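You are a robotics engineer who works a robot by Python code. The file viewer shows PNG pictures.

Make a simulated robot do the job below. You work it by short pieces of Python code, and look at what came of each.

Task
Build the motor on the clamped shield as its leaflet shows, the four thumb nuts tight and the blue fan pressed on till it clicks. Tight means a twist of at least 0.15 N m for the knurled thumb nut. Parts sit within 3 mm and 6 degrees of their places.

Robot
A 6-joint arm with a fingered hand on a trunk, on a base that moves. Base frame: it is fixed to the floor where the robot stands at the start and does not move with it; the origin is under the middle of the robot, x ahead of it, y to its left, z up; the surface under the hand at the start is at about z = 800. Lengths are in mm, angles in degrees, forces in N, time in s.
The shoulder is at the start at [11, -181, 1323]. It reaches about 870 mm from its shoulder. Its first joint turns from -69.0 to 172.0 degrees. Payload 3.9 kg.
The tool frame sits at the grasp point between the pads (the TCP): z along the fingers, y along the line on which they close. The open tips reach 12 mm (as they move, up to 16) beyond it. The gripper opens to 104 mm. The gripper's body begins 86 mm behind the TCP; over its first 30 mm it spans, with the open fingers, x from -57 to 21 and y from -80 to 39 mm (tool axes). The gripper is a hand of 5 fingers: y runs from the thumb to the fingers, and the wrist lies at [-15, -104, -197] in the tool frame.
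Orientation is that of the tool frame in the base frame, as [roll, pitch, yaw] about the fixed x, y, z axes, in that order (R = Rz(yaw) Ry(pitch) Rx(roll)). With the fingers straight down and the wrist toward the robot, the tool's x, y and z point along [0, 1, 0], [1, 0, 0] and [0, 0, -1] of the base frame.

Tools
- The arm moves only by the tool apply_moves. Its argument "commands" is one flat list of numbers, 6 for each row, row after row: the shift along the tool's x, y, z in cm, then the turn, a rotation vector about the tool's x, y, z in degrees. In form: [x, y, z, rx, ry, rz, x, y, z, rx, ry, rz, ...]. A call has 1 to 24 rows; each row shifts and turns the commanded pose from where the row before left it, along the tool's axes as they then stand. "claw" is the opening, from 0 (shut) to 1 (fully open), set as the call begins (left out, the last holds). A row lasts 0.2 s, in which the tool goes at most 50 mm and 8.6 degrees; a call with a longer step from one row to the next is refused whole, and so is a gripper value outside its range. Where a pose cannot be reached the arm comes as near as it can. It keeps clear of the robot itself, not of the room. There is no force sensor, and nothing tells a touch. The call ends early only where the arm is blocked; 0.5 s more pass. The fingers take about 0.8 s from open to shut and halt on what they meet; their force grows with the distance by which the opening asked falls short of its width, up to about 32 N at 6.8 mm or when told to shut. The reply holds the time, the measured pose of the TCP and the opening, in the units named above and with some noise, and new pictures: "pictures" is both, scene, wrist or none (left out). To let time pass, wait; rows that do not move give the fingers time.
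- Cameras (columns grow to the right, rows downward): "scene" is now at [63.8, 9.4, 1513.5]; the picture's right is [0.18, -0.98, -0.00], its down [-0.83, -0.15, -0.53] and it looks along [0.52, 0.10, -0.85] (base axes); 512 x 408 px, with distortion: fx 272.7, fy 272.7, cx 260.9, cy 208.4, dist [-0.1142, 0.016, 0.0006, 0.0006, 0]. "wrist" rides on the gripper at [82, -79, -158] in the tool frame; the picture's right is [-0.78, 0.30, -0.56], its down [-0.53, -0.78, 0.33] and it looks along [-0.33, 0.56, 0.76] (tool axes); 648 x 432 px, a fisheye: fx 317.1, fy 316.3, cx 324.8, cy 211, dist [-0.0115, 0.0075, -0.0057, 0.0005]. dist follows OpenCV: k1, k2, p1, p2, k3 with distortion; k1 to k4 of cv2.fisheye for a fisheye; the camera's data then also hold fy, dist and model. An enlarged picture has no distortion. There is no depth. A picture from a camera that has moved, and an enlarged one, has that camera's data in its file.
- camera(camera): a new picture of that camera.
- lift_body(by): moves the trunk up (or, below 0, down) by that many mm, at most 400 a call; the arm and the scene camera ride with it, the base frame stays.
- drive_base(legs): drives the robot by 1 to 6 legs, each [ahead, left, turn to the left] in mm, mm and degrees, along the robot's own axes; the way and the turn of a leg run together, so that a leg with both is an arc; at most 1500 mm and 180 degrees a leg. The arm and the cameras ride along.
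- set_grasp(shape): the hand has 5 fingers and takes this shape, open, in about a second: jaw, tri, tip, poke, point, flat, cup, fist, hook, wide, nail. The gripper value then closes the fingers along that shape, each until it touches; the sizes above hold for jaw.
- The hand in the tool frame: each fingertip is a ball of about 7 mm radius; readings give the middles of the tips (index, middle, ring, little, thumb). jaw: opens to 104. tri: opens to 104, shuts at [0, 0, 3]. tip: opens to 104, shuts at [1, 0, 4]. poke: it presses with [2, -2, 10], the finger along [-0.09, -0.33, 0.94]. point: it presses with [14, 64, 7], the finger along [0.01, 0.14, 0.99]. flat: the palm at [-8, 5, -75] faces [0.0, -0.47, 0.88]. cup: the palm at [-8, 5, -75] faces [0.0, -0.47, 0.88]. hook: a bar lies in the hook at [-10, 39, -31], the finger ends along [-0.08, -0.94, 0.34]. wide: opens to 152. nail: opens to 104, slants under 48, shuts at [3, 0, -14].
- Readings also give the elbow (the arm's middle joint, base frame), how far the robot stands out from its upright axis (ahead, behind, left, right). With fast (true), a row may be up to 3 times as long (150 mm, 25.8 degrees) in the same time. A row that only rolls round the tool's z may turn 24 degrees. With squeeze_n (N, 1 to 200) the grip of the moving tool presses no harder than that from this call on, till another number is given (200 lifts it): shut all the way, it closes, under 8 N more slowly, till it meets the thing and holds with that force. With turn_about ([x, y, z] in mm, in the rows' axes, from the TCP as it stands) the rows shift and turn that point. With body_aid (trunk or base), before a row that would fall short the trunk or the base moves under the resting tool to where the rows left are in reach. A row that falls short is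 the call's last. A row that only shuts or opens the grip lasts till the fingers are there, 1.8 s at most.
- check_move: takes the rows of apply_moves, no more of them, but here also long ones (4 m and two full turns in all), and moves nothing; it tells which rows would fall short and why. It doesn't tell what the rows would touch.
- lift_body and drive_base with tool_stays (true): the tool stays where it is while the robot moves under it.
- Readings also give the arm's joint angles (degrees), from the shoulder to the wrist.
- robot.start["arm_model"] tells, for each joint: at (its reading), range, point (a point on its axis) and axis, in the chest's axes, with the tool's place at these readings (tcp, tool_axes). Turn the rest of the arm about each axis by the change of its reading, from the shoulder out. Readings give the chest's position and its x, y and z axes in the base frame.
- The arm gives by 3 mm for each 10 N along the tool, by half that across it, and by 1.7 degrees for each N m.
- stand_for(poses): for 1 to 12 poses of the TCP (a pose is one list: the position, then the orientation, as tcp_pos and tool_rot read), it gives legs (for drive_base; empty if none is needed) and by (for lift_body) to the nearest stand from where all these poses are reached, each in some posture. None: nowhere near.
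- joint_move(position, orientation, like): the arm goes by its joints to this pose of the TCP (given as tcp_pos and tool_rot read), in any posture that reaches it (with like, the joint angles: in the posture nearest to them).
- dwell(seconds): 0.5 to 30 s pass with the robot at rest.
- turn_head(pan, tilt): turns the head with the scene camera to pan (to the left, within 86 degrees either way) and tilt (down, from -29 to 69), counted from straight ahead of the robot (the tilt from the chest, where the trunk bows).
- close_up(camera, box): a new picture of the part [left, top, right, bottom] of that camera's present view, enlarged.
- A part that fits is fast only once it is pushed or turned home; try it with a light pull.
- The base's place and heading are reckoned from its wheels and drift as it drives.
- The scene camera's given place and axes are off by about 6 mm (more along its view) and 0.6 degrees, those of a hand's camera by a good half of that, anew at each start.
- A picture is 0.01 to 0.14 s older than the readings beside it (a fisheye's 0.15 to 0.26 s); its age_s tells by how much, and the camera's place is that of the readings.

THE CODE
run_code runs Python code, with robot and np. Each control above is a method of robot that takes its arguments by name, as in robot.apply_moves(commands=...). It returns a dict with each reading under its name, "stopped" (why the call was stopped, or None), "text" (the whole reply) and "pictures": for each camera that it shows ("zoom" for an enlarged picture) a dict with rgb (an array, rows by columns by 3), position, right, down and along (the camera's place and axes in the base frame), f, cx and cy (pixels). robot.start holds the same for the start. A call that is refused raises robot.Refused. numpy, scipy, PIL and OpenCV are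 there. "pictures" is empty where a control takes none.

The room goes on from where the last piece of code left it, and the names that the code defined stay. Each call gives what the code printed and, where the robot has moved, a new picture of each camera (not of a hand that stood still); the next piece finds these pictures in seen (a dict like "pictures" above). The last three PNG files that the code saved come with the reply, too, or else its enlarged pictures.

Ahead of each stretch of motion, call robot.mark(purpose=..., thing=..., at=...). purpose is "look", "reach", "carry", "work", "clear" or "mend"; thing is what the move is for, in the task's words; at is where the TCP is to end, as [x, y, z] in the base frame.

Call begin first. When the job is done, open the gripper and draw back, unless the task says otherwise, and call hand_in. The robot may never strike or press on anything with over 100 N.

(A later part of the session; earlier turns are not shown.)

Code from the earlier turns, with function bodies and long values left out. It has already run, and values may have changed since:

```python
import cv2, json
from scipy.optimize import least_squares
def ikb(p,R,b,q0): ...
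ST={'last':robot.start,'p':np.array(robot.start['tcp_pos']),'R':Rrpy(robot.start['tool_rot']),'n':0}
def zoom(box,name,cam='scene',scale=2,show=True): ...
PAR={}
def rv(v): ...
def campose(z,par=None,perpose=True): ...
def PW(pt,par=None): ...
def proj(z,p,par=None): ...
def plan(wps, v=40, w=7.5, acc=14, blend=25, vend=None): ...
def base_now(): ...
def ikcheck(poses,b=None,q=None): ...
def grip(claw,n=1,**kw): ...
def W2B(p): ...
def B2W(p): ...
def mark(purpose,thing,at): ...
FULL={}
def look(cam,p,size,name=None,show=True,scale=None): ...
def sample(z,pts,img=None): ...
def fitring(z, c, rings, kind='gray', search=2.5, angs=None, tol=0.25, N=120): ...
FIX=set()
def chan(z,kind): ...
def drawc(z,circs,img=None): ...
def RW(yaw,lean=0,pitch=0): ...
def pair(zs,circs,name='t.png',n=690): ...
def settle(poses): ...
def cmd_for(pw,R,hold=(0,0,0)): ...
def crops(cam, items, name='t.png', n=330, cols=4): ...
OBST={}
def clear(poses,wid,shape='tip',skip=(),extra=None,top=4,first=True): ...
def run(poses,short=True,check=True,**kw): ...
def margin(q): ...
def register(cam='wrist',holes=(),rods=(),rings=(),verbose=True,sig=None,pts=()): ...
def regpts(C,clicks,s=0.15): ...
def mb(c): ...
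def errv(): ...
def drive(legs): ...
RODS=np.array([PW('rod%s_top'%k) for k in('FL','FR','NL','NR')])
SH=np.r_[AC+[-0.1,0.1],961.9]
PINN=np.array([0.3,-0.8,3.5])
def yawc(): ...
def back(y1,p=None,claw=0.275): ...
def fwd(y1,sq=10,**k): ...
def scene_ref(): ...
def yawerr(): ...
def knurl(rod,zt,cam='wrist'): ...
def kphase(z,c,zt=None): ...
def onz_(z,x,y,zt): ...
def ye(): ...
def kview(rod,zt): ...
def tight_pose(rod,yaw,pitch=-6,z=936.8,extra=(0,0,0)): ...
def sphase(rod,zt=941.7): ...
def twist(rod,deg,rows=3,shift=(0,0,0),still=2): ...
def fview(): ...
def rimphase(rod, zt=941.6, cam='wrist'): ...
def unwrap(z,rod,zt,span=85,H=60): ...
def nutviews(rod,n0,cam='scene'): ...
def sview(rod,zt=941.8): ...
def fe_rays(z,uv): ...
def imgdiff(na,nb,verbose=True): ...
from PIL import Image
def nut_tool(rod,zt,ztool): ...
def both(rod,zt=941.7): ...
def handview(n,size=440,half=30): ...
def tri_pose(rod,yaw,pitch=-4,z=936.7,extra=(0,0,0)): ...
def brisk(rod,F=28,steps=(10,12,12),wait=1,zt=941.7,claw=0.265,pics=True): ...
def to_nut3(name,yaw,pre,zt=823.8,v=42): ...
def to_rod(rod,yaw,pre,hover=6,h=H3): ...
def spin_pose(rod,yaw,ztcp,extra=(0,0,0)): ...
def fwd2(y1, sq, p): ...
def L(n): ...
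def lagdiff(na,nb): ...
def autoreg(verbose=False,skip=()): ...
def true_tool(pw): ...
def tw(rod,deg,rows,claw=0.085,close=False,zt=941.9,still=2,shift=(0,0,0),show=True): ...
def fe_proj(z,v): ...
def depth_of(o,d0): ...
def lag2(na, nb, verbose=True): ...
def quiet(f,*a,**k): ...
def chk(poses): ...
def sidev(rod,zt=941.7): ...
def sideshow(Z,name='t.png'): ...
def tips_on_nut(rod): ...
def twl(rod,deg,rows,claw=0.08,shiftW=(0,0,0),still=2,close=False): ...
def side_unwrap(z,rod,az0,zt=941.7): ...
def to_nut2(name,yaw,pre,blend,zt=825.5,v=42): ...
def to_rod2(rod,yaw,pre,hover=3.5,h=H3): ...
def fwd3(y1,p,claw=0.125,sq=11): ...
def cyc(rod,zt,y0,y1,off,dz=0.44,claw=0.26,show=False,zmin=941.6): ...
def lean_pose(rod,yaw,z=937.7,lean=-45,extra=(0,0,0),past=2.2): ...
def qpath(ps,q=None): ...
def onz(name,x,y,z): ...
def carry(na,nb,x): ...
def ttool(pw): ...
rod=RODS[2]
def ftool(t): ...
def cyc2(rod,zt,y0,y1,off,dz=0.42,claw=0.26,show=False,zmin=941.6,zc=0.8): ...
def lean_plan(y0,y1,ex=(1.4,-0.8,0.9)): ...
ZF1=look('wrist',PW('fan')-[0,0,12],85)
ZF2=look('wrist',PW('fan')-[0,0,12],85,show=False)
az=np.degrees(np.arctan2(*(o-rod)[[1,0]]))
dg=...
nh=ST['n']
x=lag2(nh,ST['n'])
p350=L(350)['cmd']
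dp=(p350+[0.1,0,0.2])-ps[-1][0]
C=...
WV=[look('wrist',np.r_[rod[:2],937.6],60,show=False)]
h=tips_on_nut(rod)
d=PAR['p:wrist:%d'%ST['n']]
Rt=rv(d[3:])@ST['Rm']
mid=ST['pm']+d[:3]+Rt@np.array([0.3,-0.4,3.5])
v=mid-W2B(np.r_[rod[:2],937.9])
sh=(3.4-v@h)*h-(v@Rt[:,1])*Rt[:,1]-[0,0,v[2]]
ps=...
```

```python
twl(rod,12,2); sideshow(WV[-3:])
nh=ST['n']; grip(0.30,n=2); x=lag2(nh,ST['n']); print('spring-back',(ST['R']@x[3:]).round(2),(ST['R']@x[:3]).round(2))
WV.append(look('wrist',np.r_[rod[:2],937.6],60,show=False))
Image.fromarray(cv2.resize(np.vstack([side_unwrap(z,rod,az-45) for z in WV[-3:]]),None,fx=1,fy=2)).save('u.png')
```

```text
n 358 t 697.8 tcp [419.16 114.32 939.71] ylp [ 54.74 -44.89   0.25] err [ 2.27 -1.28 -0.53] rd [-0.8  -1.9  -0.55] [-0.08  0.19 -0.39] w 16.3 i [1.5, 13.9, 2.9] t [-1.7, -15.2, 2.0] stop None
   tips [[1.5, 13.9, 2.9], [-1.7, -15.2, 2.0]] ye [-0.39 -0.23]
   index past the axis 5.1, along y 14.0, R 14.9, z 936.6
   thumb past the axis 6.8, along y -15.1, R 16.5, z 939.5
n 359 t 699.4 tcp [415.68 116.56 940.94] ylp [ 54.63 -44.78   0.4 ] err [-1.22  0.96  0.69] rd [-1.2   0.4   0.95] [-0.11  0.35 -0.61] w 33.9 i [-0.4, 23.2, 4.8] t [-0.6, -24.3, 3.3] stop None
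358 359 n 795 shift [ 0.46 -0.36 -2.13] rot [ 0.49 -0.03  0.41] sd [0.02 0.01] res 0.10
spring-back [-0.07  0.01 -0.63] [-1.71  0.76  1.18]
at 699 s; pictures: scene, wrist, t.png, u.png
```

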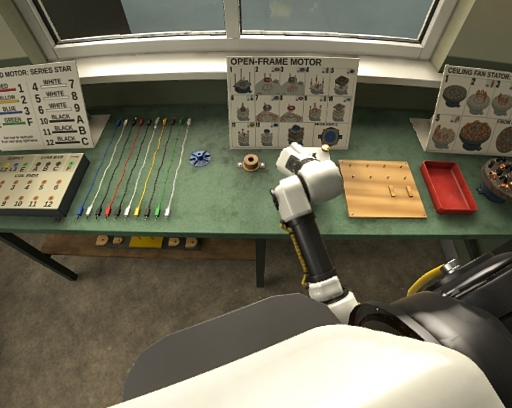

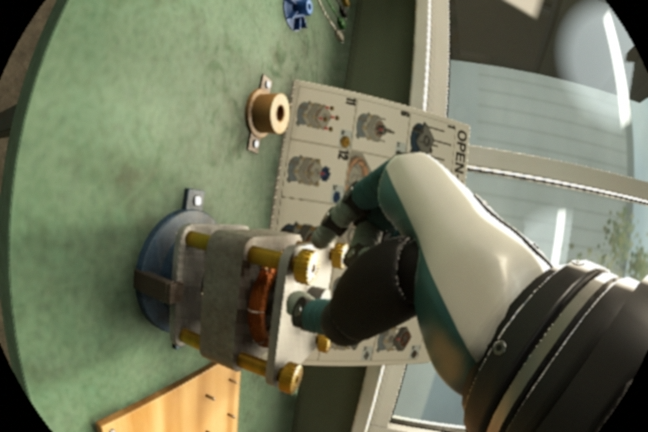

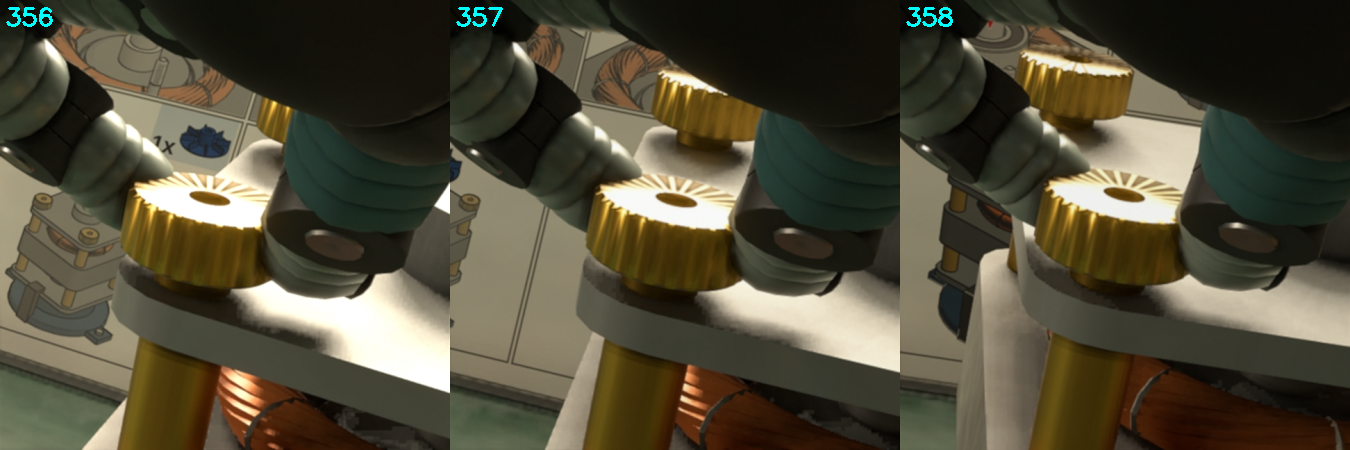

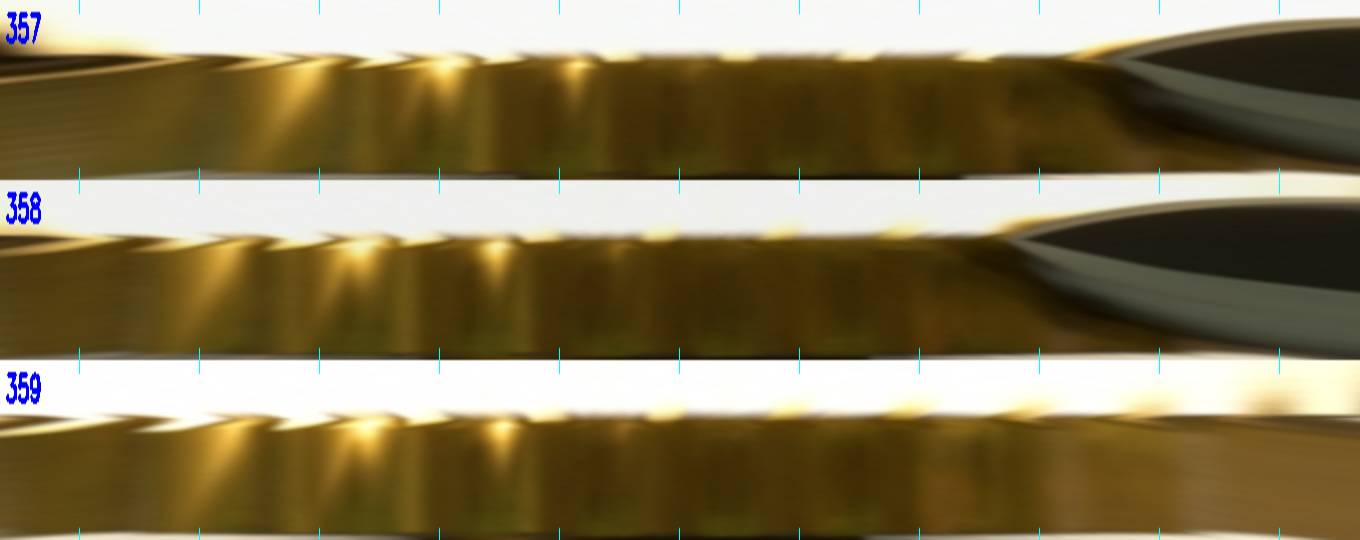

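```python
def yl(R):
    y=R[:,1]; return np.degrees(np.arctan2(y[1],y[0])),np.degrees(np.arcsin(np.clip(R[2,0],-1,1)))
for n in range(150,240):
    l=L(n); pw=B2W(l['cmd'])
    if np.linalg.norm(pw[:2]-RODS[3][:2])<25 and pw[2]<950:
        s=''
        l0=L(n-1)
        if np.linalg.norm(l0['cmd']-l['cmd'])<0.01 and np.allclose(l0['cmdR'],l['cmdR'],atol=1e-4) and l['gripper_width']-l0['gripper_width']>4 and ('wrist',n) in FULL and ('wrist',n-1) in FULL:
            try: x=lag2(n-1,n,verbose=False); s='SPRING %s %s'%((l['cmdR']@x[3:]).round(2),(l['cmdR']@x[:3]).round(1))
            except Exception as e: s='err'
        print(n,l['shape'],np.round(yl(l['cmdR']),0),'w',l['gripper_width'],l['fingertips'][0],l['fingertips'][4],s)
```

```text
150 tip [-70.   0.] w 15.3 [0.1, 14.7, 3.9] [2.2, -16.3, 2.7] 
151 tip [110.   0.] w 30.3 [0.1, 22.7, 3.7] [-0.6, -23.1, 2.9] 
152 tip [-70.   0.] w 19.1 [1.1, 14.8, 4.1] [2.0, -15.2, 1.9] 
153 tip [110.   0.] w 25.8 [-0.7, 20.9, 4.5] [0.7, -21.9, 2.5] 
154 tip [-70.   0.] w 14.5 [0.4, 14.3, 4.8] [1.3, -16.1, 2.6] 
155 tip [110.   0.] w 26.3 [0.4, 21.5, 4.6] [-0.7, -22.6, 2.7] 
156 tip [-70.   0.] w 17.0 [2.8, 16.1, 4.3] [0.9, -15.8, 2.1] 
157 tip [110.   0.] w 30.4 [-0.2, 20.9, 4.2] [0.1, -22.1, 3.3] 
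158 tip [-70.   0.] w 17.2 [-0.6, 16.3, 4.1] [1.5, -15.5, 1.6] 
159 tip [110.   0.] w 28.0 [-0.1, 20.7, 5.0] [0.9, -22.2, 1.6] 
160 tip [-70.   0.] w 15.7 [0.8, 15.4, 3.8] [0.8, -17.2, 3.4] 
161 tip [110.   0.] w 30.5 [0.8, 21.7, 4.4] [-0.4, -22.8, 3.4] 
162 tip [-70.   0.] w 19.0 [1.2, 15.8, 3.7] [0.7, -14.8, 2.0] 
163 tip [110.   0.] w 28.8 [-0.3, 21.9, 3.4] [0.0, -22.3, 2.5] 
164 tip [-70.   0.] w 15.4 [2.6, 15.0, 3.7] [0.0, -15.1, 1.5] 
165 tip [110.   0.] w 29.5 [-0.5, 22.5, 4.5] [0.6, -22.7, 3.0] 
166 tip [-70.   0.] w 10.5 [2.9, 3.4, 2.1] [9.0, 4.1, -5.1] 
167 tip [-70.   0.] w 33.6 [-0.2, 22.6, 4.3] [-2.8, -25.9, 2.3] 
168 tip [-30.   0.] w 29.3 [0.1, 21.4, 4.4] [-0.2, -22.2, 2.9] 
169 tip [-30.   0.] w 15.3 [1.6, 14.2, 4.1] [0.0, -15.4, 1.6] 
170 tip [-42.   0.] w 14.5 [1.6, 14.2, 4.1] [-2.6, -15.2, 1.6] 
171 tip [-50.   0.] w 14.5 [2.6, 13.2, 4.4] [-4.3, -15.4, 2.4] 
172 tip [-58.   0.] w 9.3 [0.7, 8.0, 2.3] [10.6, 11.9, -8.2] 
173 tip [-58.   0.] w 30.4 [-0.5, 22.6, 3.7] [-0.3, -23.8, 2.6] SPRING [0.12 0.47 0.02] [-5.7  3.1  0.1]
174 tip [55. -0.] w 30.4 [-0.5, 22.6, 3.7] [-0.3, -23.8, 2.6] 
175 tip [55. -0.] w 15.0 [0.3, 15.2, 4.3] [0.0, -17.3, 2.8] 
176 tip [31. -0.] w 12.8 [1.5, 14.4, 4.4] [-2.7, -15.2, 3.0] 
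177 tip [11. -0.] w 12.8 [-0.9, 13.4, 3.8] [-1.9, -14.0, 2.2] 
178 tip [11. -0.] w 31.6 [0.3, 22.7, 3.5] [-0.2, -23.5, 2.3] SPRING [ 0.16 -0.02  0.01] [-1.1  2.1  1.2]
179 tip [95. -0.] w 31.6 [0.3, 22.7, 3.5] [-0.2, -23.5, 2.3] 
180 tip [95. -0.] w 14.9 [-0.3, 14.2, 4.0] [-0.4, -17.4, 2.7] 
181 tip [62. -0.] w 14.1 [1.2, 13.4, 4.3] [-4.1, -16.0, 2.0] 
182 tip [62. -0.] w 33.2 [0.1, 23.3, 3.7] [-1.0, -22.1, 1.9] SPRING [ 0.02 -0.04 -0.79] [ 0.3 -1.1  0.5]
183 tip [62. -0.] w 20.3 [0.7, 15.7, 3.9] [-0.8, -18.7, 3.2] 
184 tip [37. -0.] w 16.6 [1.8, 14.1, 3.6] [-4.2, -15.4, 1.1] 
185 tip [37. -0.] w 29.0 [0.8, 22.0, 4.5] [-0.5, -23.4, 3.3] SPRING [-0.12 -0.05  0.  ] [ 0.3 -1.5  0.6]
186 tip [100.  -0.] w 28.5 [0.8, 22.0, 4.5] [-0.5, -23.4, 3.3] 
187 tri [100.  -0.] w 96.2 [8.2, 57.8, 3.1] [0.0, -59.2, 2.3] SPRING [0.04 0.04 0.02] [-0.9 -0.6  0.2]
188 tri [100.  -0.] w 29.2 [9.3, 21.2, 3.4] [0.4, -22.1, 2.9] 
189 tri [100.  -0.] w 30.6 [9.1, 23.4, 3.2] [0.1, -22.7, 3.8] 
190 tri [100.  -0.] w 30.5 [9.1, 23.4, 3.2] [0.1, -22.7, 3.8] 
191 tri [100.  -0.] w 12.6 [8.4, 12.6, 4.1] [-0.2, -14.3, 2.8] 
192 tri [100.  -0.] w 10.8 [7.3, 14.2, 3.4] [1.6, -15.2, 3.4] 
193 tri [80. -0.] w 10.6 [7.2, 13.3, 2.2] [-4.8, -14.3, 2.5] 
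194 tri [70. -0.] w 11.2 [7.6, 13.8, 2.6] [-3.5, -13.7, 2.0] 
195 tri [58. -0.] w 4.5 [6.4, 6.8, 2.6] [6.4, 3.9, -3.6] 
196 tri [58. -0.] w 33.0 [8.8, 23.6, 4.5] [-1.8, -23.9, 2.9] SPRING [ 0.21 -0.19 -0.  ] [6.6 3.5 0.1]
197 tri [58. -0.] w 33.0 [8.8, 23.6, 4.5] [-1.8, -23.9, 2.9] 
198 tri [58. -0.] w 14.0 [8.9, 12.9, 3.8] [-0.6, -14.8, 3.2] 
199 tri [58. -0.] w 14.6 [8.9, 12.9, 3.8] [-0.6, -14.8, 3.2] 
200 tri [34. -0.] w 12.8 [8.4, 12.5, 2.8] [-3.7, -14.4, 2.0] 
201 tri [27. -0.] w 12.7 [8.4, 12.5, 2.8] [-3.7, -14.4, 2.0] 
202 tri [27. -0.] w 31.0 [8.9, 21.5, 3.9] [-0.4, -23.0, 2.4] SPRING [-0.03 -0.11 -0.29] [ 1.1 -0.7  0.6]
203 tri [27. -0.] w 31.0 [8.9, 21.5, 3.9] [-0.4, -23.0, 2.4] 
204 tri [27.  0.] w 31.2 [8.9, 21.5, 3.9] [-0.4, -23.0, 2.4] 
205 tri [27.  0.] w 17.2 [8.7, 12.7, 4.0] [-0.2, -17.5, 2.2] 
206 tri [27.  0.] w 14.0 [8.7, 12.7, 4.0] [1.1, -15.3, 3.5] 
207 tri [5. 0.] w 11.2 [12.3, 12.9, 4.3] [-0.5, -12.5, 1.6] 
208 tri [5. 0.] w 32.3 [9.1, 23.3, 4.2] [-0.6, -24.3, 1.4] SPRING [-0.13 -0.09 -0.08] [ 1.8 -0.1  1. ]
209 tri [5. 0.] w 32.3 [9.1, 23.3, 4.2] [-0.6, -24.3, 1.4] 
210 tri [68.  0.] w 28.1 [8.7, 21.3, 4.2] [-0.6, -21.3, 3.6] 
211 tri [34.  2.] w 11.6 [9.7, 10.4, 4.3] [-5.2, -12.0, 0.2] 
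212 tri [34.  2.] w 28.8 [9.1, 20.4, 3.7] [-0.2, -21.3, 2.9] SPRING [-0.4   0.09 -0.37] [ 1.6 -1.2  0.7]
at 699 s; pictures: none, as the robot has not moved
```

```python
print(ST['last']['stands out'],ST['last']['robot x, y, heading'],ST['last']['trunk travel left (down, up)'],{k:v for k,v in PAR.items() if k.startswith('s:')})
f=PW('fan')
pair([ZF1,ZF2],[(f,10.0),(f,4.75),(f-[0,0,19],32),(f-[0,0,11],31),(f-[0,0,11],14),(f-[0,0,25],10.0,(0,0),(255,0,0))],'t.png')
z=zoom([228,120,358,152],'leaf_last','scene',2,True)
```

```text
[507.0, 312.0, 284.0, 333.0] [-138.0, 222.6, 21.9] [-425.0, 32.0] {'s:1': array([ 0.93, -2.13,  0.02]), 's:2': array([ 0.98, -1.5 ,  0.06]), 's:3': array([0.57, 0.72, 0.13]), 's:4': array([1.06, 5.04, 0.45]), 's:5': array([ 2.01, -1.43,  0.04])}
at 699 s; pictures: t.png, leaf_last.png
```

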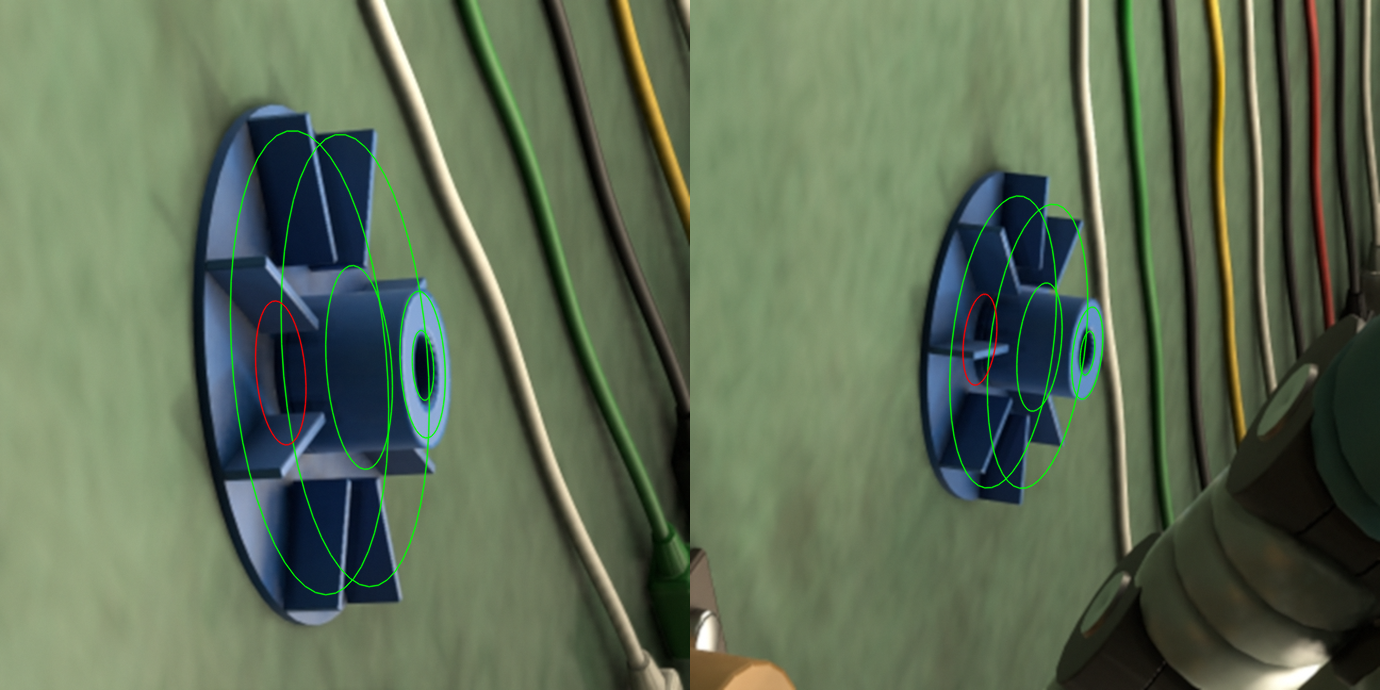

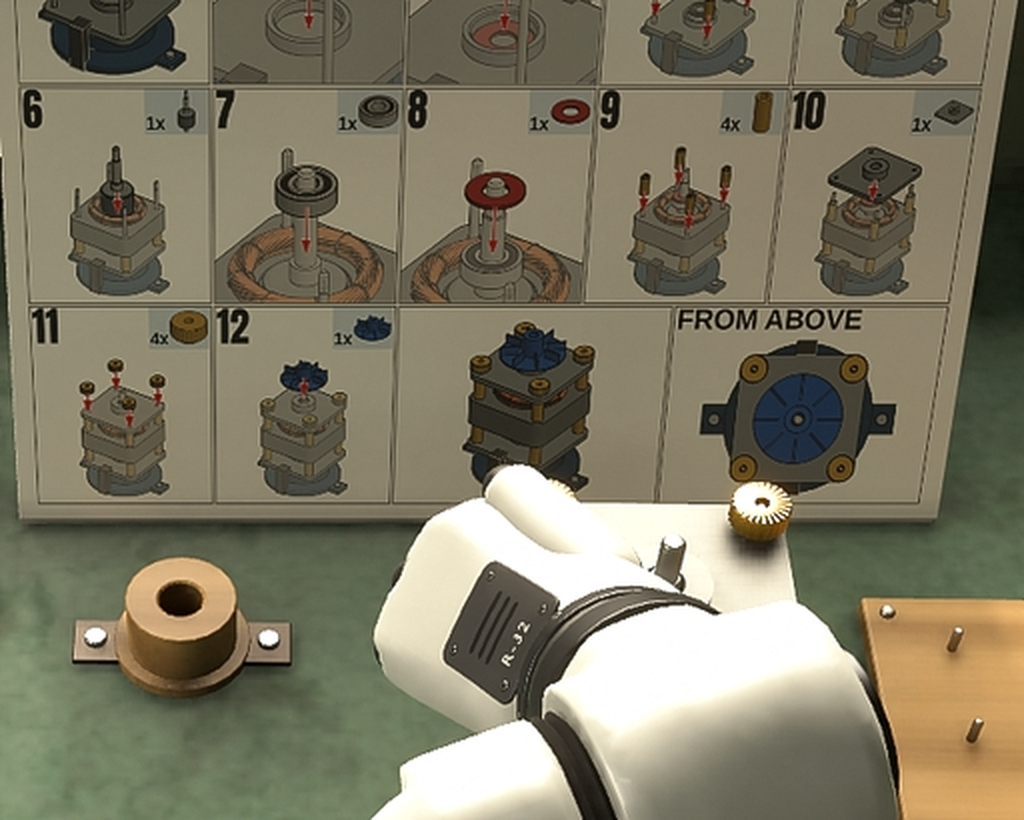

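```python
f=PW('fan')+[0.6,-0.8,0]
pair([ZF1,ZF2],[(f,11.0),(f,4.75),(f-[0,0,23],35.5),(f-[0,0,14.5],35),(f-[0,0,14.5],16),(f-[0,0,25],35.5,(0,0),(255,0,0))],'t.png')
z=zoom([283,126,309,150],'leaf_fin','scene',2,True)
z=zoom([312,124,346,150],'leaf_top','scene',2,True)
```

```text
at 699 s; pictures: t.png, leaf_fin.png, leaf_top.png
```

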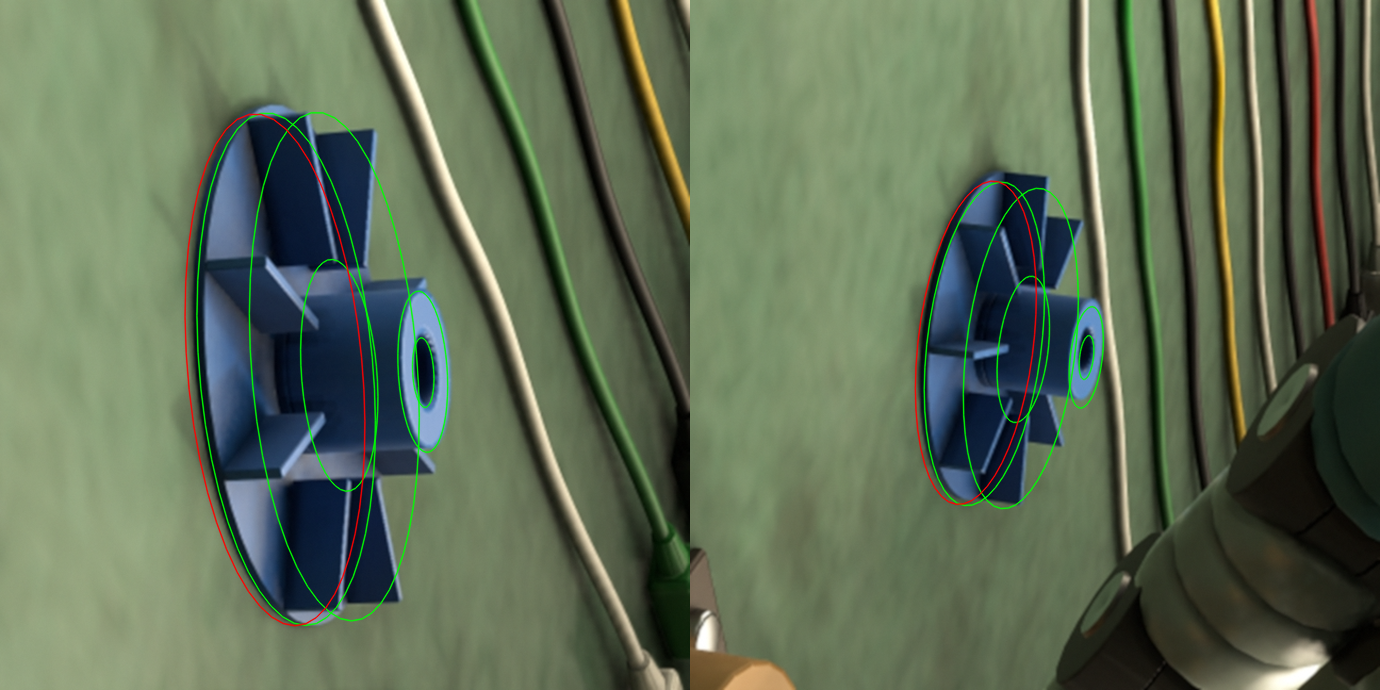

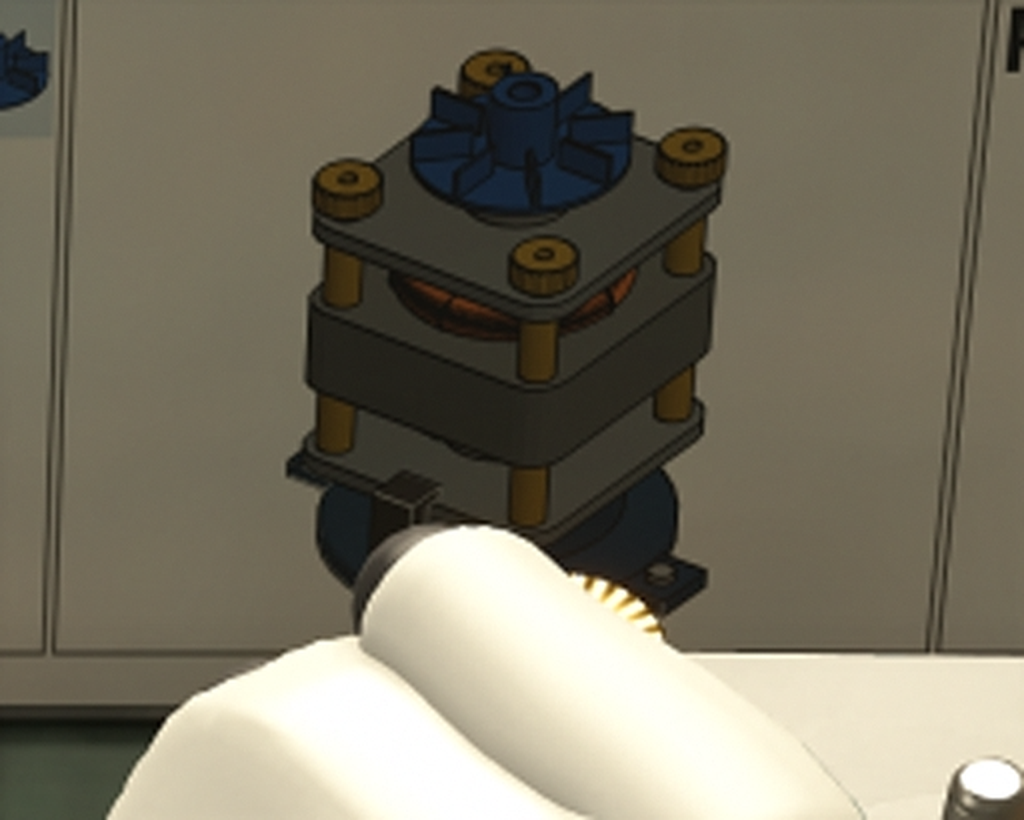

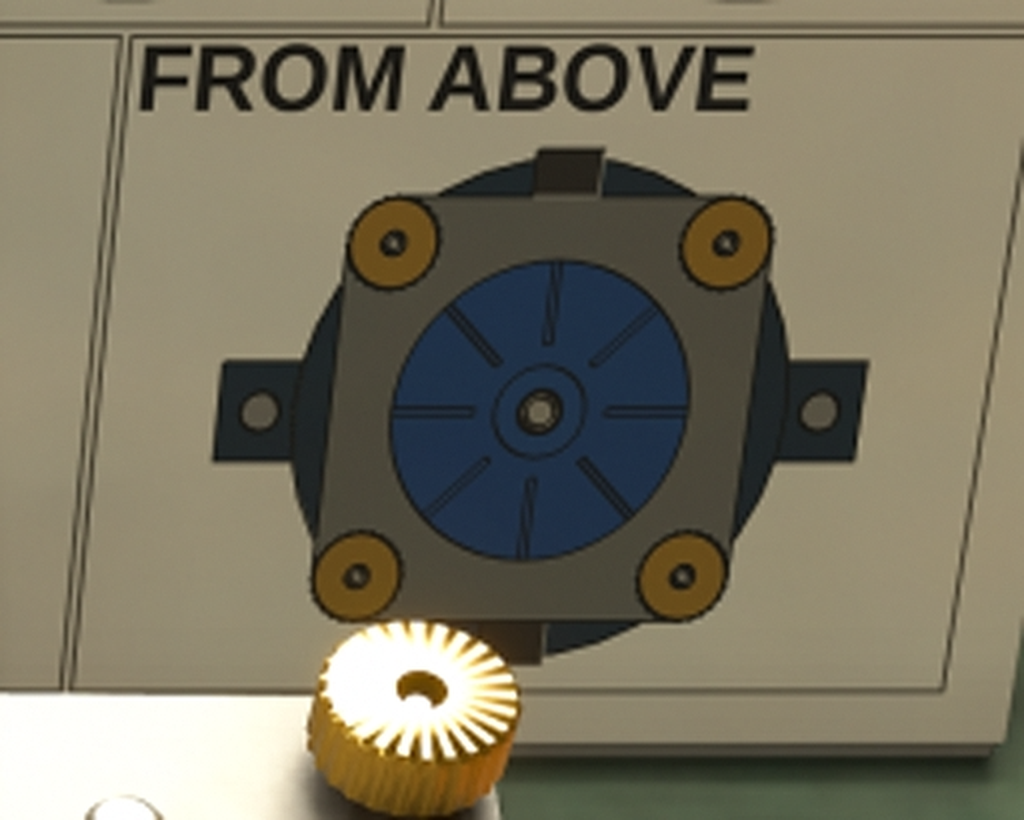

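```python
FAN=f.copy(); b0=base_now(); print(b0)
def okyaws(pw,b,zs,yaws=range(-30,121,10)):
    out=[]
    for y in yaws:
        good=True
        for dz in zs:
            best=None
            for q0 in ([10,20,0,90,20,-80,-30.],[30,10,0,60,-20,-90,20.],[10,45,0,70,80,-70,-70.]):
                q,e,s=ikb(W2B(pw+[0,0,dz]),RW(y),b,np.array(q0))
                if e<.3 and margin(q)>5 and s>28 and q[5]<0: best=q;break
            if best is None: good=False;break
        if good: out.append(y)
    return out
for ah,lf,tn in ((0,0,20),(0,0,35),(0,0,45),(60,0,20),(60,0,30),(60,60,15),(60,60,25),(100,0,25),(100,60,15),(100,60,25),(60,150,0),(100,150,0),(100,200,0)):
    hh=np.radians(b0[2]+tn/2); b=(b0[0]+ah*np.cos(hh)-lf*np.sin(hh),b0[1]+ah*np.sin(hh)+lf*np.cos(hh),b0[2]+tn,b0[3])
    print((ah,lf,tn),np.round(b[:3]),'fan',okyaws(FAN,b,(0,45)),'shaft',okyaws(SH,b,(5,50)))
```

```text
(-138.0, 223.1, 22.2, 0.8999999999998636)
(0, 0, 20) [-138.  223.   42.] fan [] shaft []
(0, 0, 35) [-138.  223.   57.] fan [-20, -10, 0, 10, 20, 30, 40, 50, 60] shaft []
(0, 0, 45) [-138.  223.   67.] fan [-30, -20, -10, 0, 10, 20, 30, 40, 50, 60, 70, 80] shaft []
(60, 0, 20) [-87. 255.  42.] fan [-20, -10, 0, 10, 20, 30, 40, 50, 60, 70] shaft []
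(60, 0, 30) [-90. 259.  52.] fan [-30, -20, -10, 0, 10, 20, 30, 40, 50, 60, 70, 80, 90] shaft []
(60, 60, 15) [-116.  305.   37.] fan [-20, -10, 0, 10, 20, 30, 40, 50, 60] shaft []
(60, 60, 25) [-123.  307.   47.] fan [-30, -20, -10, 0, 10, 20, 30, 40, 50, 60, 70] shaft []
(100, 0, 25) [-56. 280.  47.] fan [-30, -20, -10, 0, 10, 20, 30, 40, 50, 60, 70, 80, 90, 100] shaft []
(100, 60, 15) [-81. 325.  37.] fan [-30, -20, -10, 0, 10, 20, 30, 40, 50, 60, 70, 80] shaft []
(100, 60, 25) [-90. 329.  47.] fan [-30, -20, -10, 0, 10, 20, 30, 40, 50, 60, 70, 80, 90] shaft []
(60, 150, 0) [-139.  385.   22.] fan [] shaft [-30, -20, -10, 50, 60, 70, 80, 90]
(100, 150, 0) [-102.  400.   22.] fan [-30, -20, -10, 0, 10, 20, 30, 40, 50] shaft [80, 90, 100]
(100, 200, 0) [-121.  446.   22.] fan [-30, -20, -10, 0, 10, 20, 30, 40] shaft [70, 80, 90]
at 699 s; pictures: none, as the robot has not moved
```

```python
def okyaws(pw,b,zs,ln=0,pt=0,yaws=range(-30,121,10)):
    out=[]
    for y in yaws:
        good=True
        for dz in zs:
            best=None
            for q0 in ([10,20,0,90,20,-80,-30.],[30,10,0,60,-20,-90,20.],[10,45,0,70,80,-70,-70.]):
                q,e,s=ikb(W2B(pw+[0,0,dz]),RW(y,ln,pt),b,np.array(q0))
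                if e<.3 and margin(q)>5 and s>28 and q[5]<0: best=q;break
            if best is None: good=False;break
        if good: out.append(y)
    return out
def stand(ah,lf,tn):
    hh=np.radians(b0[2]+tn/2); return (b0[0]+ah*np.cos(hh)-lf*np.sin(hh),b0[1]+ah*np.sin(hh)+lf*np.cos(hh),b0[2]+tn,b0[3])
for ln in (-12,-22,-35):
  print('lean',ln)
  for leg in ((0,0,0),(0,0,20),(0,0,28),(0,0,35),(50,0,15),(50,0,22),(60,60,12),(100,100,0)):
    b=stand(*leg); print('  ',leg,np.round(b[:3]),'fan',okyaws(FAN,b,(-2,45),ln),'shaft',okyaws(SH,b,(0,40),ln))
```

```text
lean -12
   (0, 0, 0) [-138.  223.   22.] fan [] shaft [-30, -20, -10, 0, 10, 20, 30, 40, 50, 60, 70, 80, 90, 100, 110, 120]
   (0, 0, 20) [-138.  223.   42.] fan [] shaft [-30, -20]
   (0, 0, 28) [-138.  223.   50.] fan [20, 30, 40, 50, 60, 70] shaft []
   (0, 0, 35) [-138.  223.   57.] fan [10, 20, 30, 40, 50, 60, 70, 80, 90] shaft []
   (50, 0, 15) [-95. 248.  37.] fan [20, 30, 40, 50, 60, 70, 80] shaft [-30, -20]
   (50, 0, 22) [-96. 250.  44.] fan [0, 10, 20, 30, 40, 50, 60, 70, 80, 90] shaft []
   (60, 60, 12) [-113.  304.   34.] fan [10, 20, 30, 40, 50, 60, 70, 80] shaft [-30]
   (100, 100, 0) [-83. 353.  22.] fan [40, 50, 60, 70, 80] shaft [-30, -20, -10, 100, 110, 120]
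lean -22
   (0, 0, 0) [-138.  223.   22.] fan [] shaft [-30, -20, -10, 0, 10, 20, 30, 40, 50, 60, 70, 80, 90, 100, 110, 120]
   (0, 0, 20) [-138.  223.   42.] fan [60, 70] shaft [-20, -10]
   (0, 0, 28) [-138.  223.   50.] fan [30, 40, 50, 60, 70, 80, 90] shaft []
   (0, 0, 35) [-138.  223.   57.] fan [20, 30, 40, 50, 60, 70, 80, 90, 100] shaft []
   (50, 0, 15) [-95. 248.  37.] fan [30, 40, 50, 60, 70, 80, 90, 100] shaft [-20, -10, 0]
   (50, 0, 22) [-96. 250.  44.] fan [10, 20, 30, 40, 50, 60, 70, 80, 90, 100, 110] shaft []
   (60, 60, 12) [-113.  304.   34.] fan [20, 30, 40, 50, 60, 70, 80, 90, 100] shaft [-20, -10]
   (100, 100, 0) [-83. 353.  22.] fan [60, 70, 80, 90, 100] shaft [-30, -20, -10, 0, 10, 120]
lean -35
   (0, 0, 0) [-138.  223.   22.] fan [] shaft [-30, -20, -10, 0, 10, 20, 30, 40, 50, 60, 70, 80, 90, 100, 110, 120]
   (0, 0, 20) [-138.  223.   42.] fan [70, 80, 90, 100] shaft [-10, 0, 10, 20]
   (0, 0, 28) [-138.  223.   50.] fan [40, 50, 60, 70, 80, 90, 100, 110] shaft []
   (0, 0, 35) [-138.  223.   57.] fan [30, 40, 50, 60, 70, 80, 90, 100, 110, 120] shaft []
   (50, 0, 15) [-95. 248.  37.] fan [40, 50, 60, 70, 80, 90, 100, 110, 120] shaft [-10, 0, 10, 20]
   (50, 0, 22) [-96. 250.  44.] fan [30, 40, 50, 60, 70, 80, 90, 100, 110, 120] shaft [-10]
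   (60, 60, 12) [-113.  304.   34.] fan [30, 40, 50, 60, 70, 80, 90, 100, 110] shaft [-20, -10, 0, 10]
   (100, 100, 0) [-83. 353.  22.] fan [80, 90, 100, 110] shaft [-30, -20, -10, 0, 10, 20]
at 699 s; pictures: none, as the robot has not moved
```

```python
PAR['p:scene:%d'%ST['n']]=PAR['p:scene:134'].copy()
zs=look('scene',FAN-[0,0,12],90,show=False)
a=fitring(zs,FAN,[(11.0,0)],'log',search=2.5); print(a)
# blade angle from the blade tops
def blades(z,c,zb=811.0):
    th=np.radians(np.arange(0,360,0.5)); rr=np.arange(18,35,1.); D=np.stack([np.cos(th),np.sin(th),0*th],-1)
    v=np.asarray(sample(z,np.r_[c[:2],zb]+D[None]*rr[:,None,None],chan(z,'gray'))).mean(0); s=v.reshape(8,90).mean(0); return np.argmax(s)*0.5,s
ang,s=blades(zs,FAN); print('blade angle',ang)
im=drawc(dict(zs,scale=2),[(FAN,11.0),(FAN-[0,0,22.5],36)])
for k in range(8):
    d=np.array([np.cos(np.radians(ang+45*k)),np.sin(np.radians(ang+45*k)),0]); u=[(proj(zs,np.r_[FAN[:2],811]+d*r)+.5)*2 for r in(16,36)]
    cv2.line(im,tuple(np.int32(u[0])),tuple(np.int32(u[1])),(255,0,0),1)
Image.fromarray(im).save('t.png')
Rp=RW(42,-20); pp=W2B(np.array([445,125,985.]))
ps=plan([(ST['p']+[0,0,26],ST['R']),(pp,Rp)],v=36,w=7.5,acc=12,blend=[13,0]); print(len(ps),ikcheck(ps)); clear(ps,33,'tip',skip=('rodNL',),top=5); print(chk(ps))
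```

```text
(array([573.02, 430.1 , 825.05]), array([10.67]), 0.0)
blade angle 13.5
7 {'margin': np.float64(2.5), 'sing': 81, 'err': np.float64(0.0), 'dq': np.float64(6.3), 'q': array([ 14.,  12.,   0., 112.,   8., -85., -23.])}
clear [('nutNL', (5.5, 'index', 0.0)), ('topplate', (6.1, 'index', 0.0)), ('hub', (28.8, 'thumb', 0.0)), ('shaft', (35.9, 'thumb', 0.7)), ('stack', (38.7, 'thumb', 0.0))]
every row is in reach
fingertips at the last pose, as now bent (base frame): [[461.0, 141.0, 981.0], [435.0, 131.0, 1033.0], [440.0, 118.0, 1046.0], [445.0, 112.0, 1056.0], [425.0, 110.0, 982.0]]
at 699 s; pictures: scene, wrist, t.png
```

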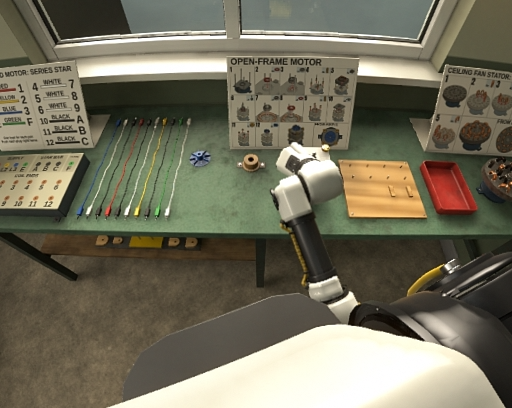

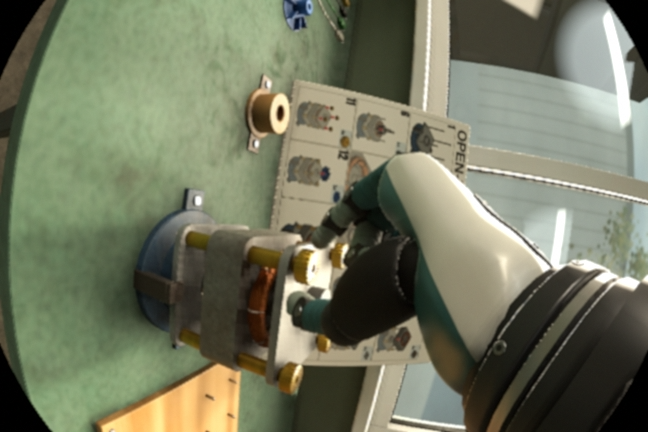

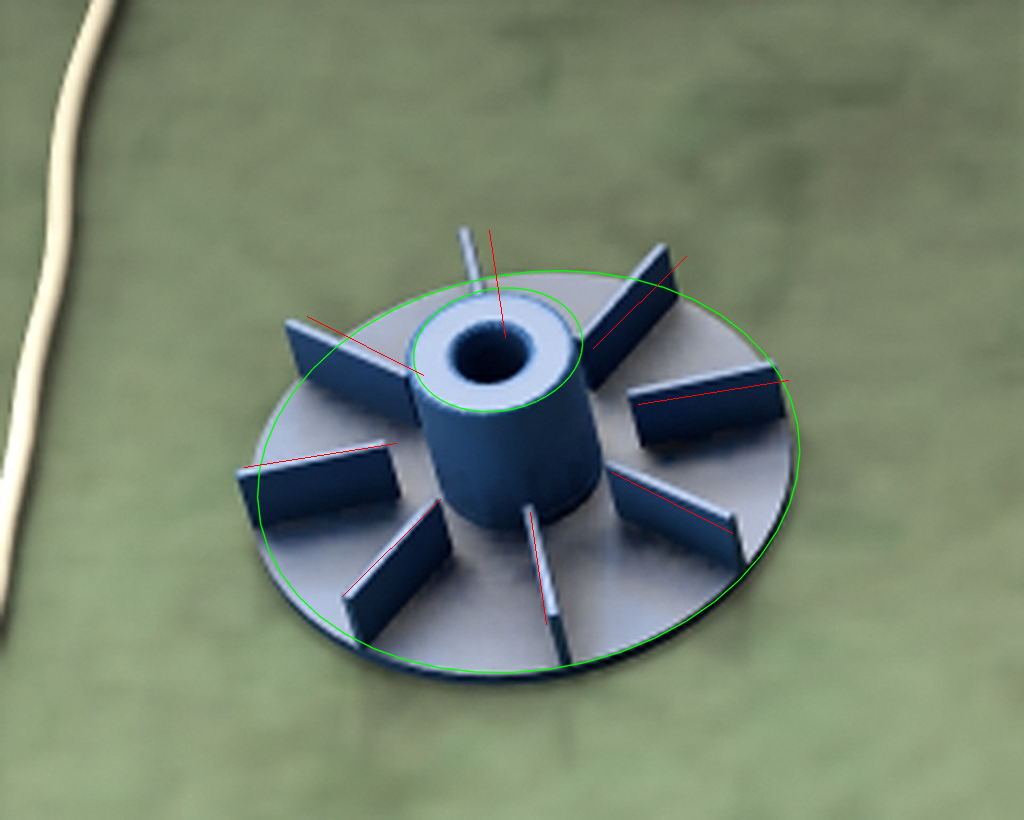

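```python
mark('clear','last thumb nut',ps[-1][0]); run(ps,claw=0.33)
Q=rv([0,0,33]); bb=np.r_[b0[:2],0]; mark('reach','blue fan',bb+Q@(ST['p']-bb))
r=drive([[0,0,33]]); print(r['text'][-600:])
C=crops('scene',[(SH,12),(np.r_[RODS[0][:2],941.7],12),(np.r_[RODS[1][:2],941.7],12),(np.r_[RODS[2][:2],941.7],12),(np.r_[RODS[3][:2],941.7],12),('screwL',12),('rscrew',12),('fan',16)],name='u.png'); print([c[0] for c in C]); print(FIX)
```

```text
n 360 t 701.3 tcp [442.11 125.89 984.77] ylp [ 41.49 -20.07   0.24] err [-0.92 -0.54 -0.23] rd [-0.83 -0.94 -0.4 ] [-0.2   0.12 -0.55] w 35.3 i [0.1, 24.2, 4.6] t [-0.3, -25.3, 3.5] stop None
n 361 t 703.2 tcp [406.56 451.26 984.78] ylp [ 73.76 -20.1    0.3 ] err [-0.35 -2.28 -0.22] rd [-2.71 -1.74 -0.1 ] [-0.3  -0.02 -0.5 ] w 35.3 i [0.1, 24.2, 4.6] t [-0.3, -25.3, 3.5] stop None
   q [14.9, 10.5, 0.0, 112.0, 6.1, -85.5, -23.5] tips [[-9.4, -3.9, -48.4], [-24.9, -6.3, -54.5], [-36.7, -7.3, -62.0]] base [-136.0, 225.3, 54.1] chest [-150.6, 200.3, 1322.5]
time: 703.2
tcp_pos: [404.2, 451.8, 984.9]
tool_rot: [-179.6, 19.9, 163.8]
gripper_width: 35.3
shape: tip
fingertips: [[0.1, 24.2, 4.6], [-9.4, -3.9, -48.4], [-24.9, -6.3, -54.5], [-36.7, -7.3, -62.0], [-0.3, -25.3, 3.5]]
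joint angles: [14.9, 10.5, 0.0, 112.0, 6.1, -85.5, -23.5]
elbow: [132.1, 182.8, 1014.7]
trunk travel left (down, up): [-426.0, 32.0]
robot x, y, heading: [-136.0, 225.3, 54.1]
stands out: [544.0, 326.0, 289.0, 337.0]
chest position: [-150.6, 200.3, 1322.5]
chest axes: [[0.5866, 0.8099, -0.0044], [-0.8099, 0.5866, 0.0023], [0.0044, 0.0022, 1.0]]
head pan, tilt: [-22.0, 58.1]
[array([457.58,  75.31, 961.9 ]), array([497.59, 115.27, 941.7 ]), array([497.74,  35.26, 941.7 ]), array([417.68, 115.16, 941.7 ]), array([417.73,  35.14, 941.7 ]), 'screwL', 'rscrew', 'fan']
{'xy:fix_t3', 'z:fix_t3', 'xy:fix_i3', 'z:fix_i3'}
at 703 s; pictures: scene, wrist, u.png
```

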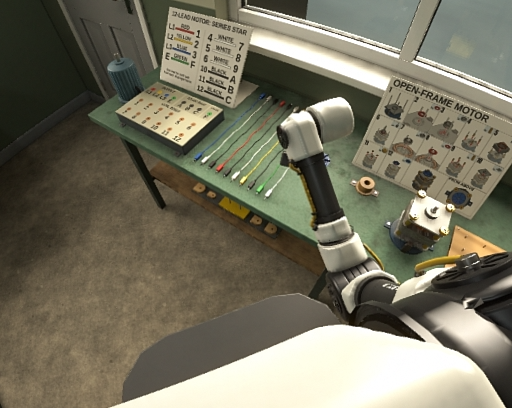

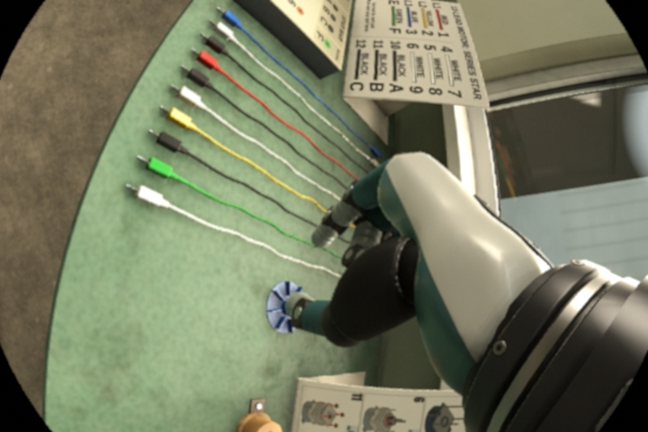

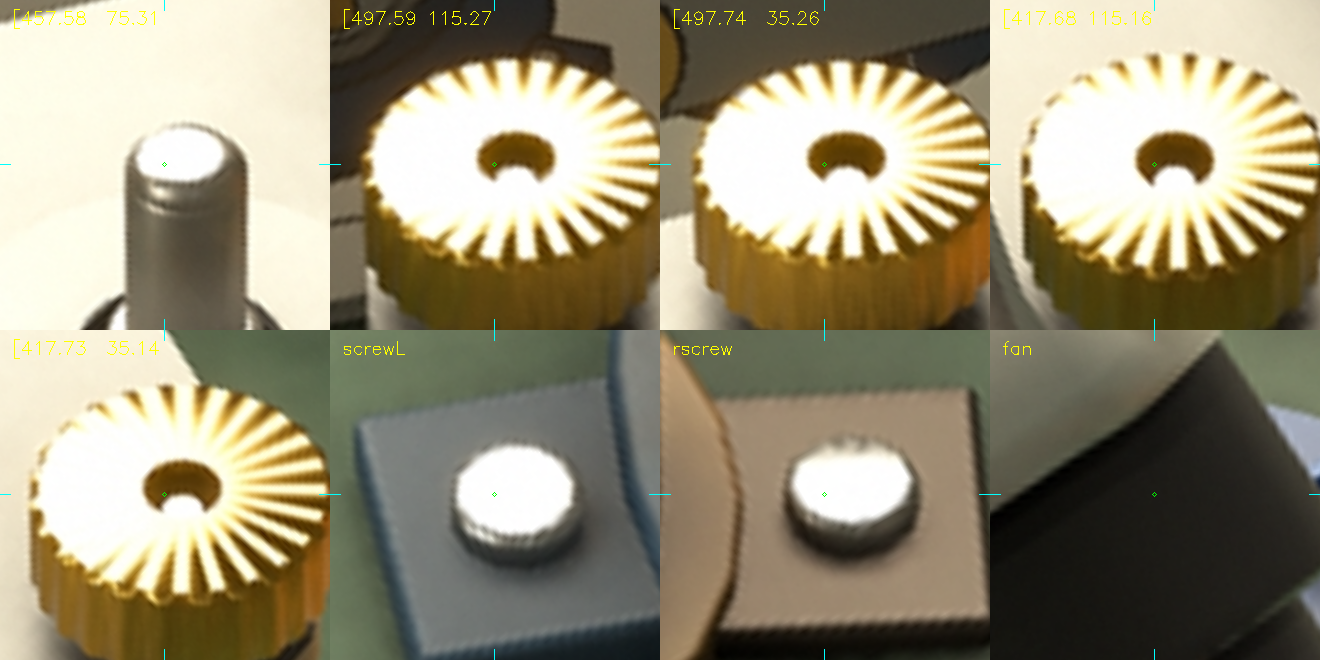

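```python
def fit_stand(C,clicks):
    M=regpts(C,clicks); k='s:%d'%ST['stand']; s0=PAR[k].copy()
    def f(s):
        PAR[k]=s; out=[]
        for kind,z,p,u,sg in M:
            o,R=campose(z); out+=list((proj(z,p)-u)/(z['f']/((p-o)@R[:,2]))/0.3)
        return np.r_[out,(s-s0)/[4,4,0.3]]
    r=least_squares(f,s0); PAR[k]=r.x; print('stand',s0,'->',r.x,'res',(r.fun[:-3]*0.3).round(2))
fit_stand(C,[(516,158),(846,157),(1174,159),(182,487),(517,489),(851,485)])
print(errv()); ST['p']=ST['p']+errv()*0.5
FAN=PW('fan').copy(); OBST['fanhub']=(FAN[0],FAN[1],11.0,825.0); OBST['fandisc']=(FAN[0],FAN[1],36,811.6)
for yaw,ln in ((74,-15),(65,-15),(74,-20)):
    R=RW(yaw,ln); tgt=cmd_for([FAN[0],FAN[1],822.5],R,PINN)+[1.2,0.5,0]
    ps=settle(plan([(tgt+[-8,0,48],R),(tgt,R)],v=44,w=8,acc=13,vend=6,blend=[30,0]))
    print(yaw,ln,ikcheck(ps),len(ps)); clear(ps,33,'tip',skip=('leaflet',),top=4)
```

```text
stand [ 2.01 -1.43  0.04] -> [1.84 0.2  0.2 ] res [ 0.07  0.02 -0.02  0.08  0.06 -0.12  0.04  0.1   0.01 -0.2  -0.16  0.11]
[-1.53 -2.01 -0.16]
74 -15 {'margin': np.float64(20.5), 'sing': 59, 'err': np.float64(0.0), 'dq': np.float64(9.7), 'q': array([ 33.,  23.,   0.,  50.,  33., -48., -45.])} 12
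clear [('fandisc', (3.7, 'index', 0.98)), ('fanhub', (3.9, 'thumb', 0.93)), ('stand', (109.1, 'thumb', 0.98)), ('topplate', (172.9, 'wrist', 0.98))]
65 -15 {'margin': np.float64(20.2), 'sing': 66, 'err': np.float64(0.0), 'dq': np.float64(9.6), 'q': array([ 32.,  22.,   0.,  51.,  22., -46., -31.])} 12
clear [('fandisc', (3.7, 'index', 0.98)), ('fanhub', (3.8, 'thumb', 0.98)), ('stand', (111.8, 'thumb', 0.98)), ('topplate', (182.5, 'wrist', 0.96))]
74 -20 {'margin': np.float64(20.2), 'sing': 67, 'err': np.float64(0.0), 'dq': np.float64(9.2), 'q': array([ 30.,  22.,   0.,  54.,  26., -45., -42.])} 12
clear [('fandisc', (3.6, 'index', 0.96)), ('fanhub', (3.9, 'thumb', 0.93)), ('stand', (109.5, 'thumb', 0.96)), ('topplate', (173.0, 'wrist', 0.96))]
at 703 s; pictures: none, as the robot has not moved
```

```python
R=RW(72,-15); tgt=cmd_for([FAN[0],FAN[1],822.5],R,PINN)+[1.2,0.5,0]
ps=settle(plan([(tgt+[-8,0,48],R),(tgt,R)],v=44,w=8,acc=13,vend=6,blend=[30,0])); ps=ps+[ps[-1]]
cl=clear(ps,40,'tip',top=4); t=chk(ps); print(t)
if cl>2.5 and t.startswith('every'):
    mark('reach','blue fan',tgt); run(ps,claw=0.37)
    C=crops('wrist',[('fan',16),('rscrew',10),('screwL',10),(np.r_[RODS[2][:2],941.7],10)],name='u.png'); print([c[0] for c in C])
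    zw=look('wrist',FAN-[0,0,12],90,show=False); zs=look('scene',FAN-[0,0,12],90,show=False); pair([zw,zs],[(FAN,11.0),(FAN,4.75),(FAN-[0,0,22.5],36)],'t.png')
```

```text
clear [('fandisc', (3.7, 'index', 0.98)), ('fanhub', (7.4, 'thumb', 0.98)), ('leaflet', (34.7, 'index', 0.98)), ('stand', (107.6, 'thumb', 0.94))]
every row is in reach
fingertips at the last pose, as now bent (base frame): [[582.0, 452.0, 823.0], [569.0, 428.0, 875.0], [581.0, 420.0, 886.0], [589.0, 417.0, 896.0], [566.0, 406.0, 824.0]]
n 362 t 706.4 tcp [573.86 430.98 826.09] ylp [ 71.42 -14.99   0.56] err [-1.18 -3.24 -0.07] rd [-2.54 -2.82  0.04] [-0.51  0.18 -0.52] w 38.7 i [-0.4, 26.2, 3.6] t [0.5, -27.1, 3.3] stop None
['fan']
at 706 s; pictures: scene, wrist, u.png, t.png
```

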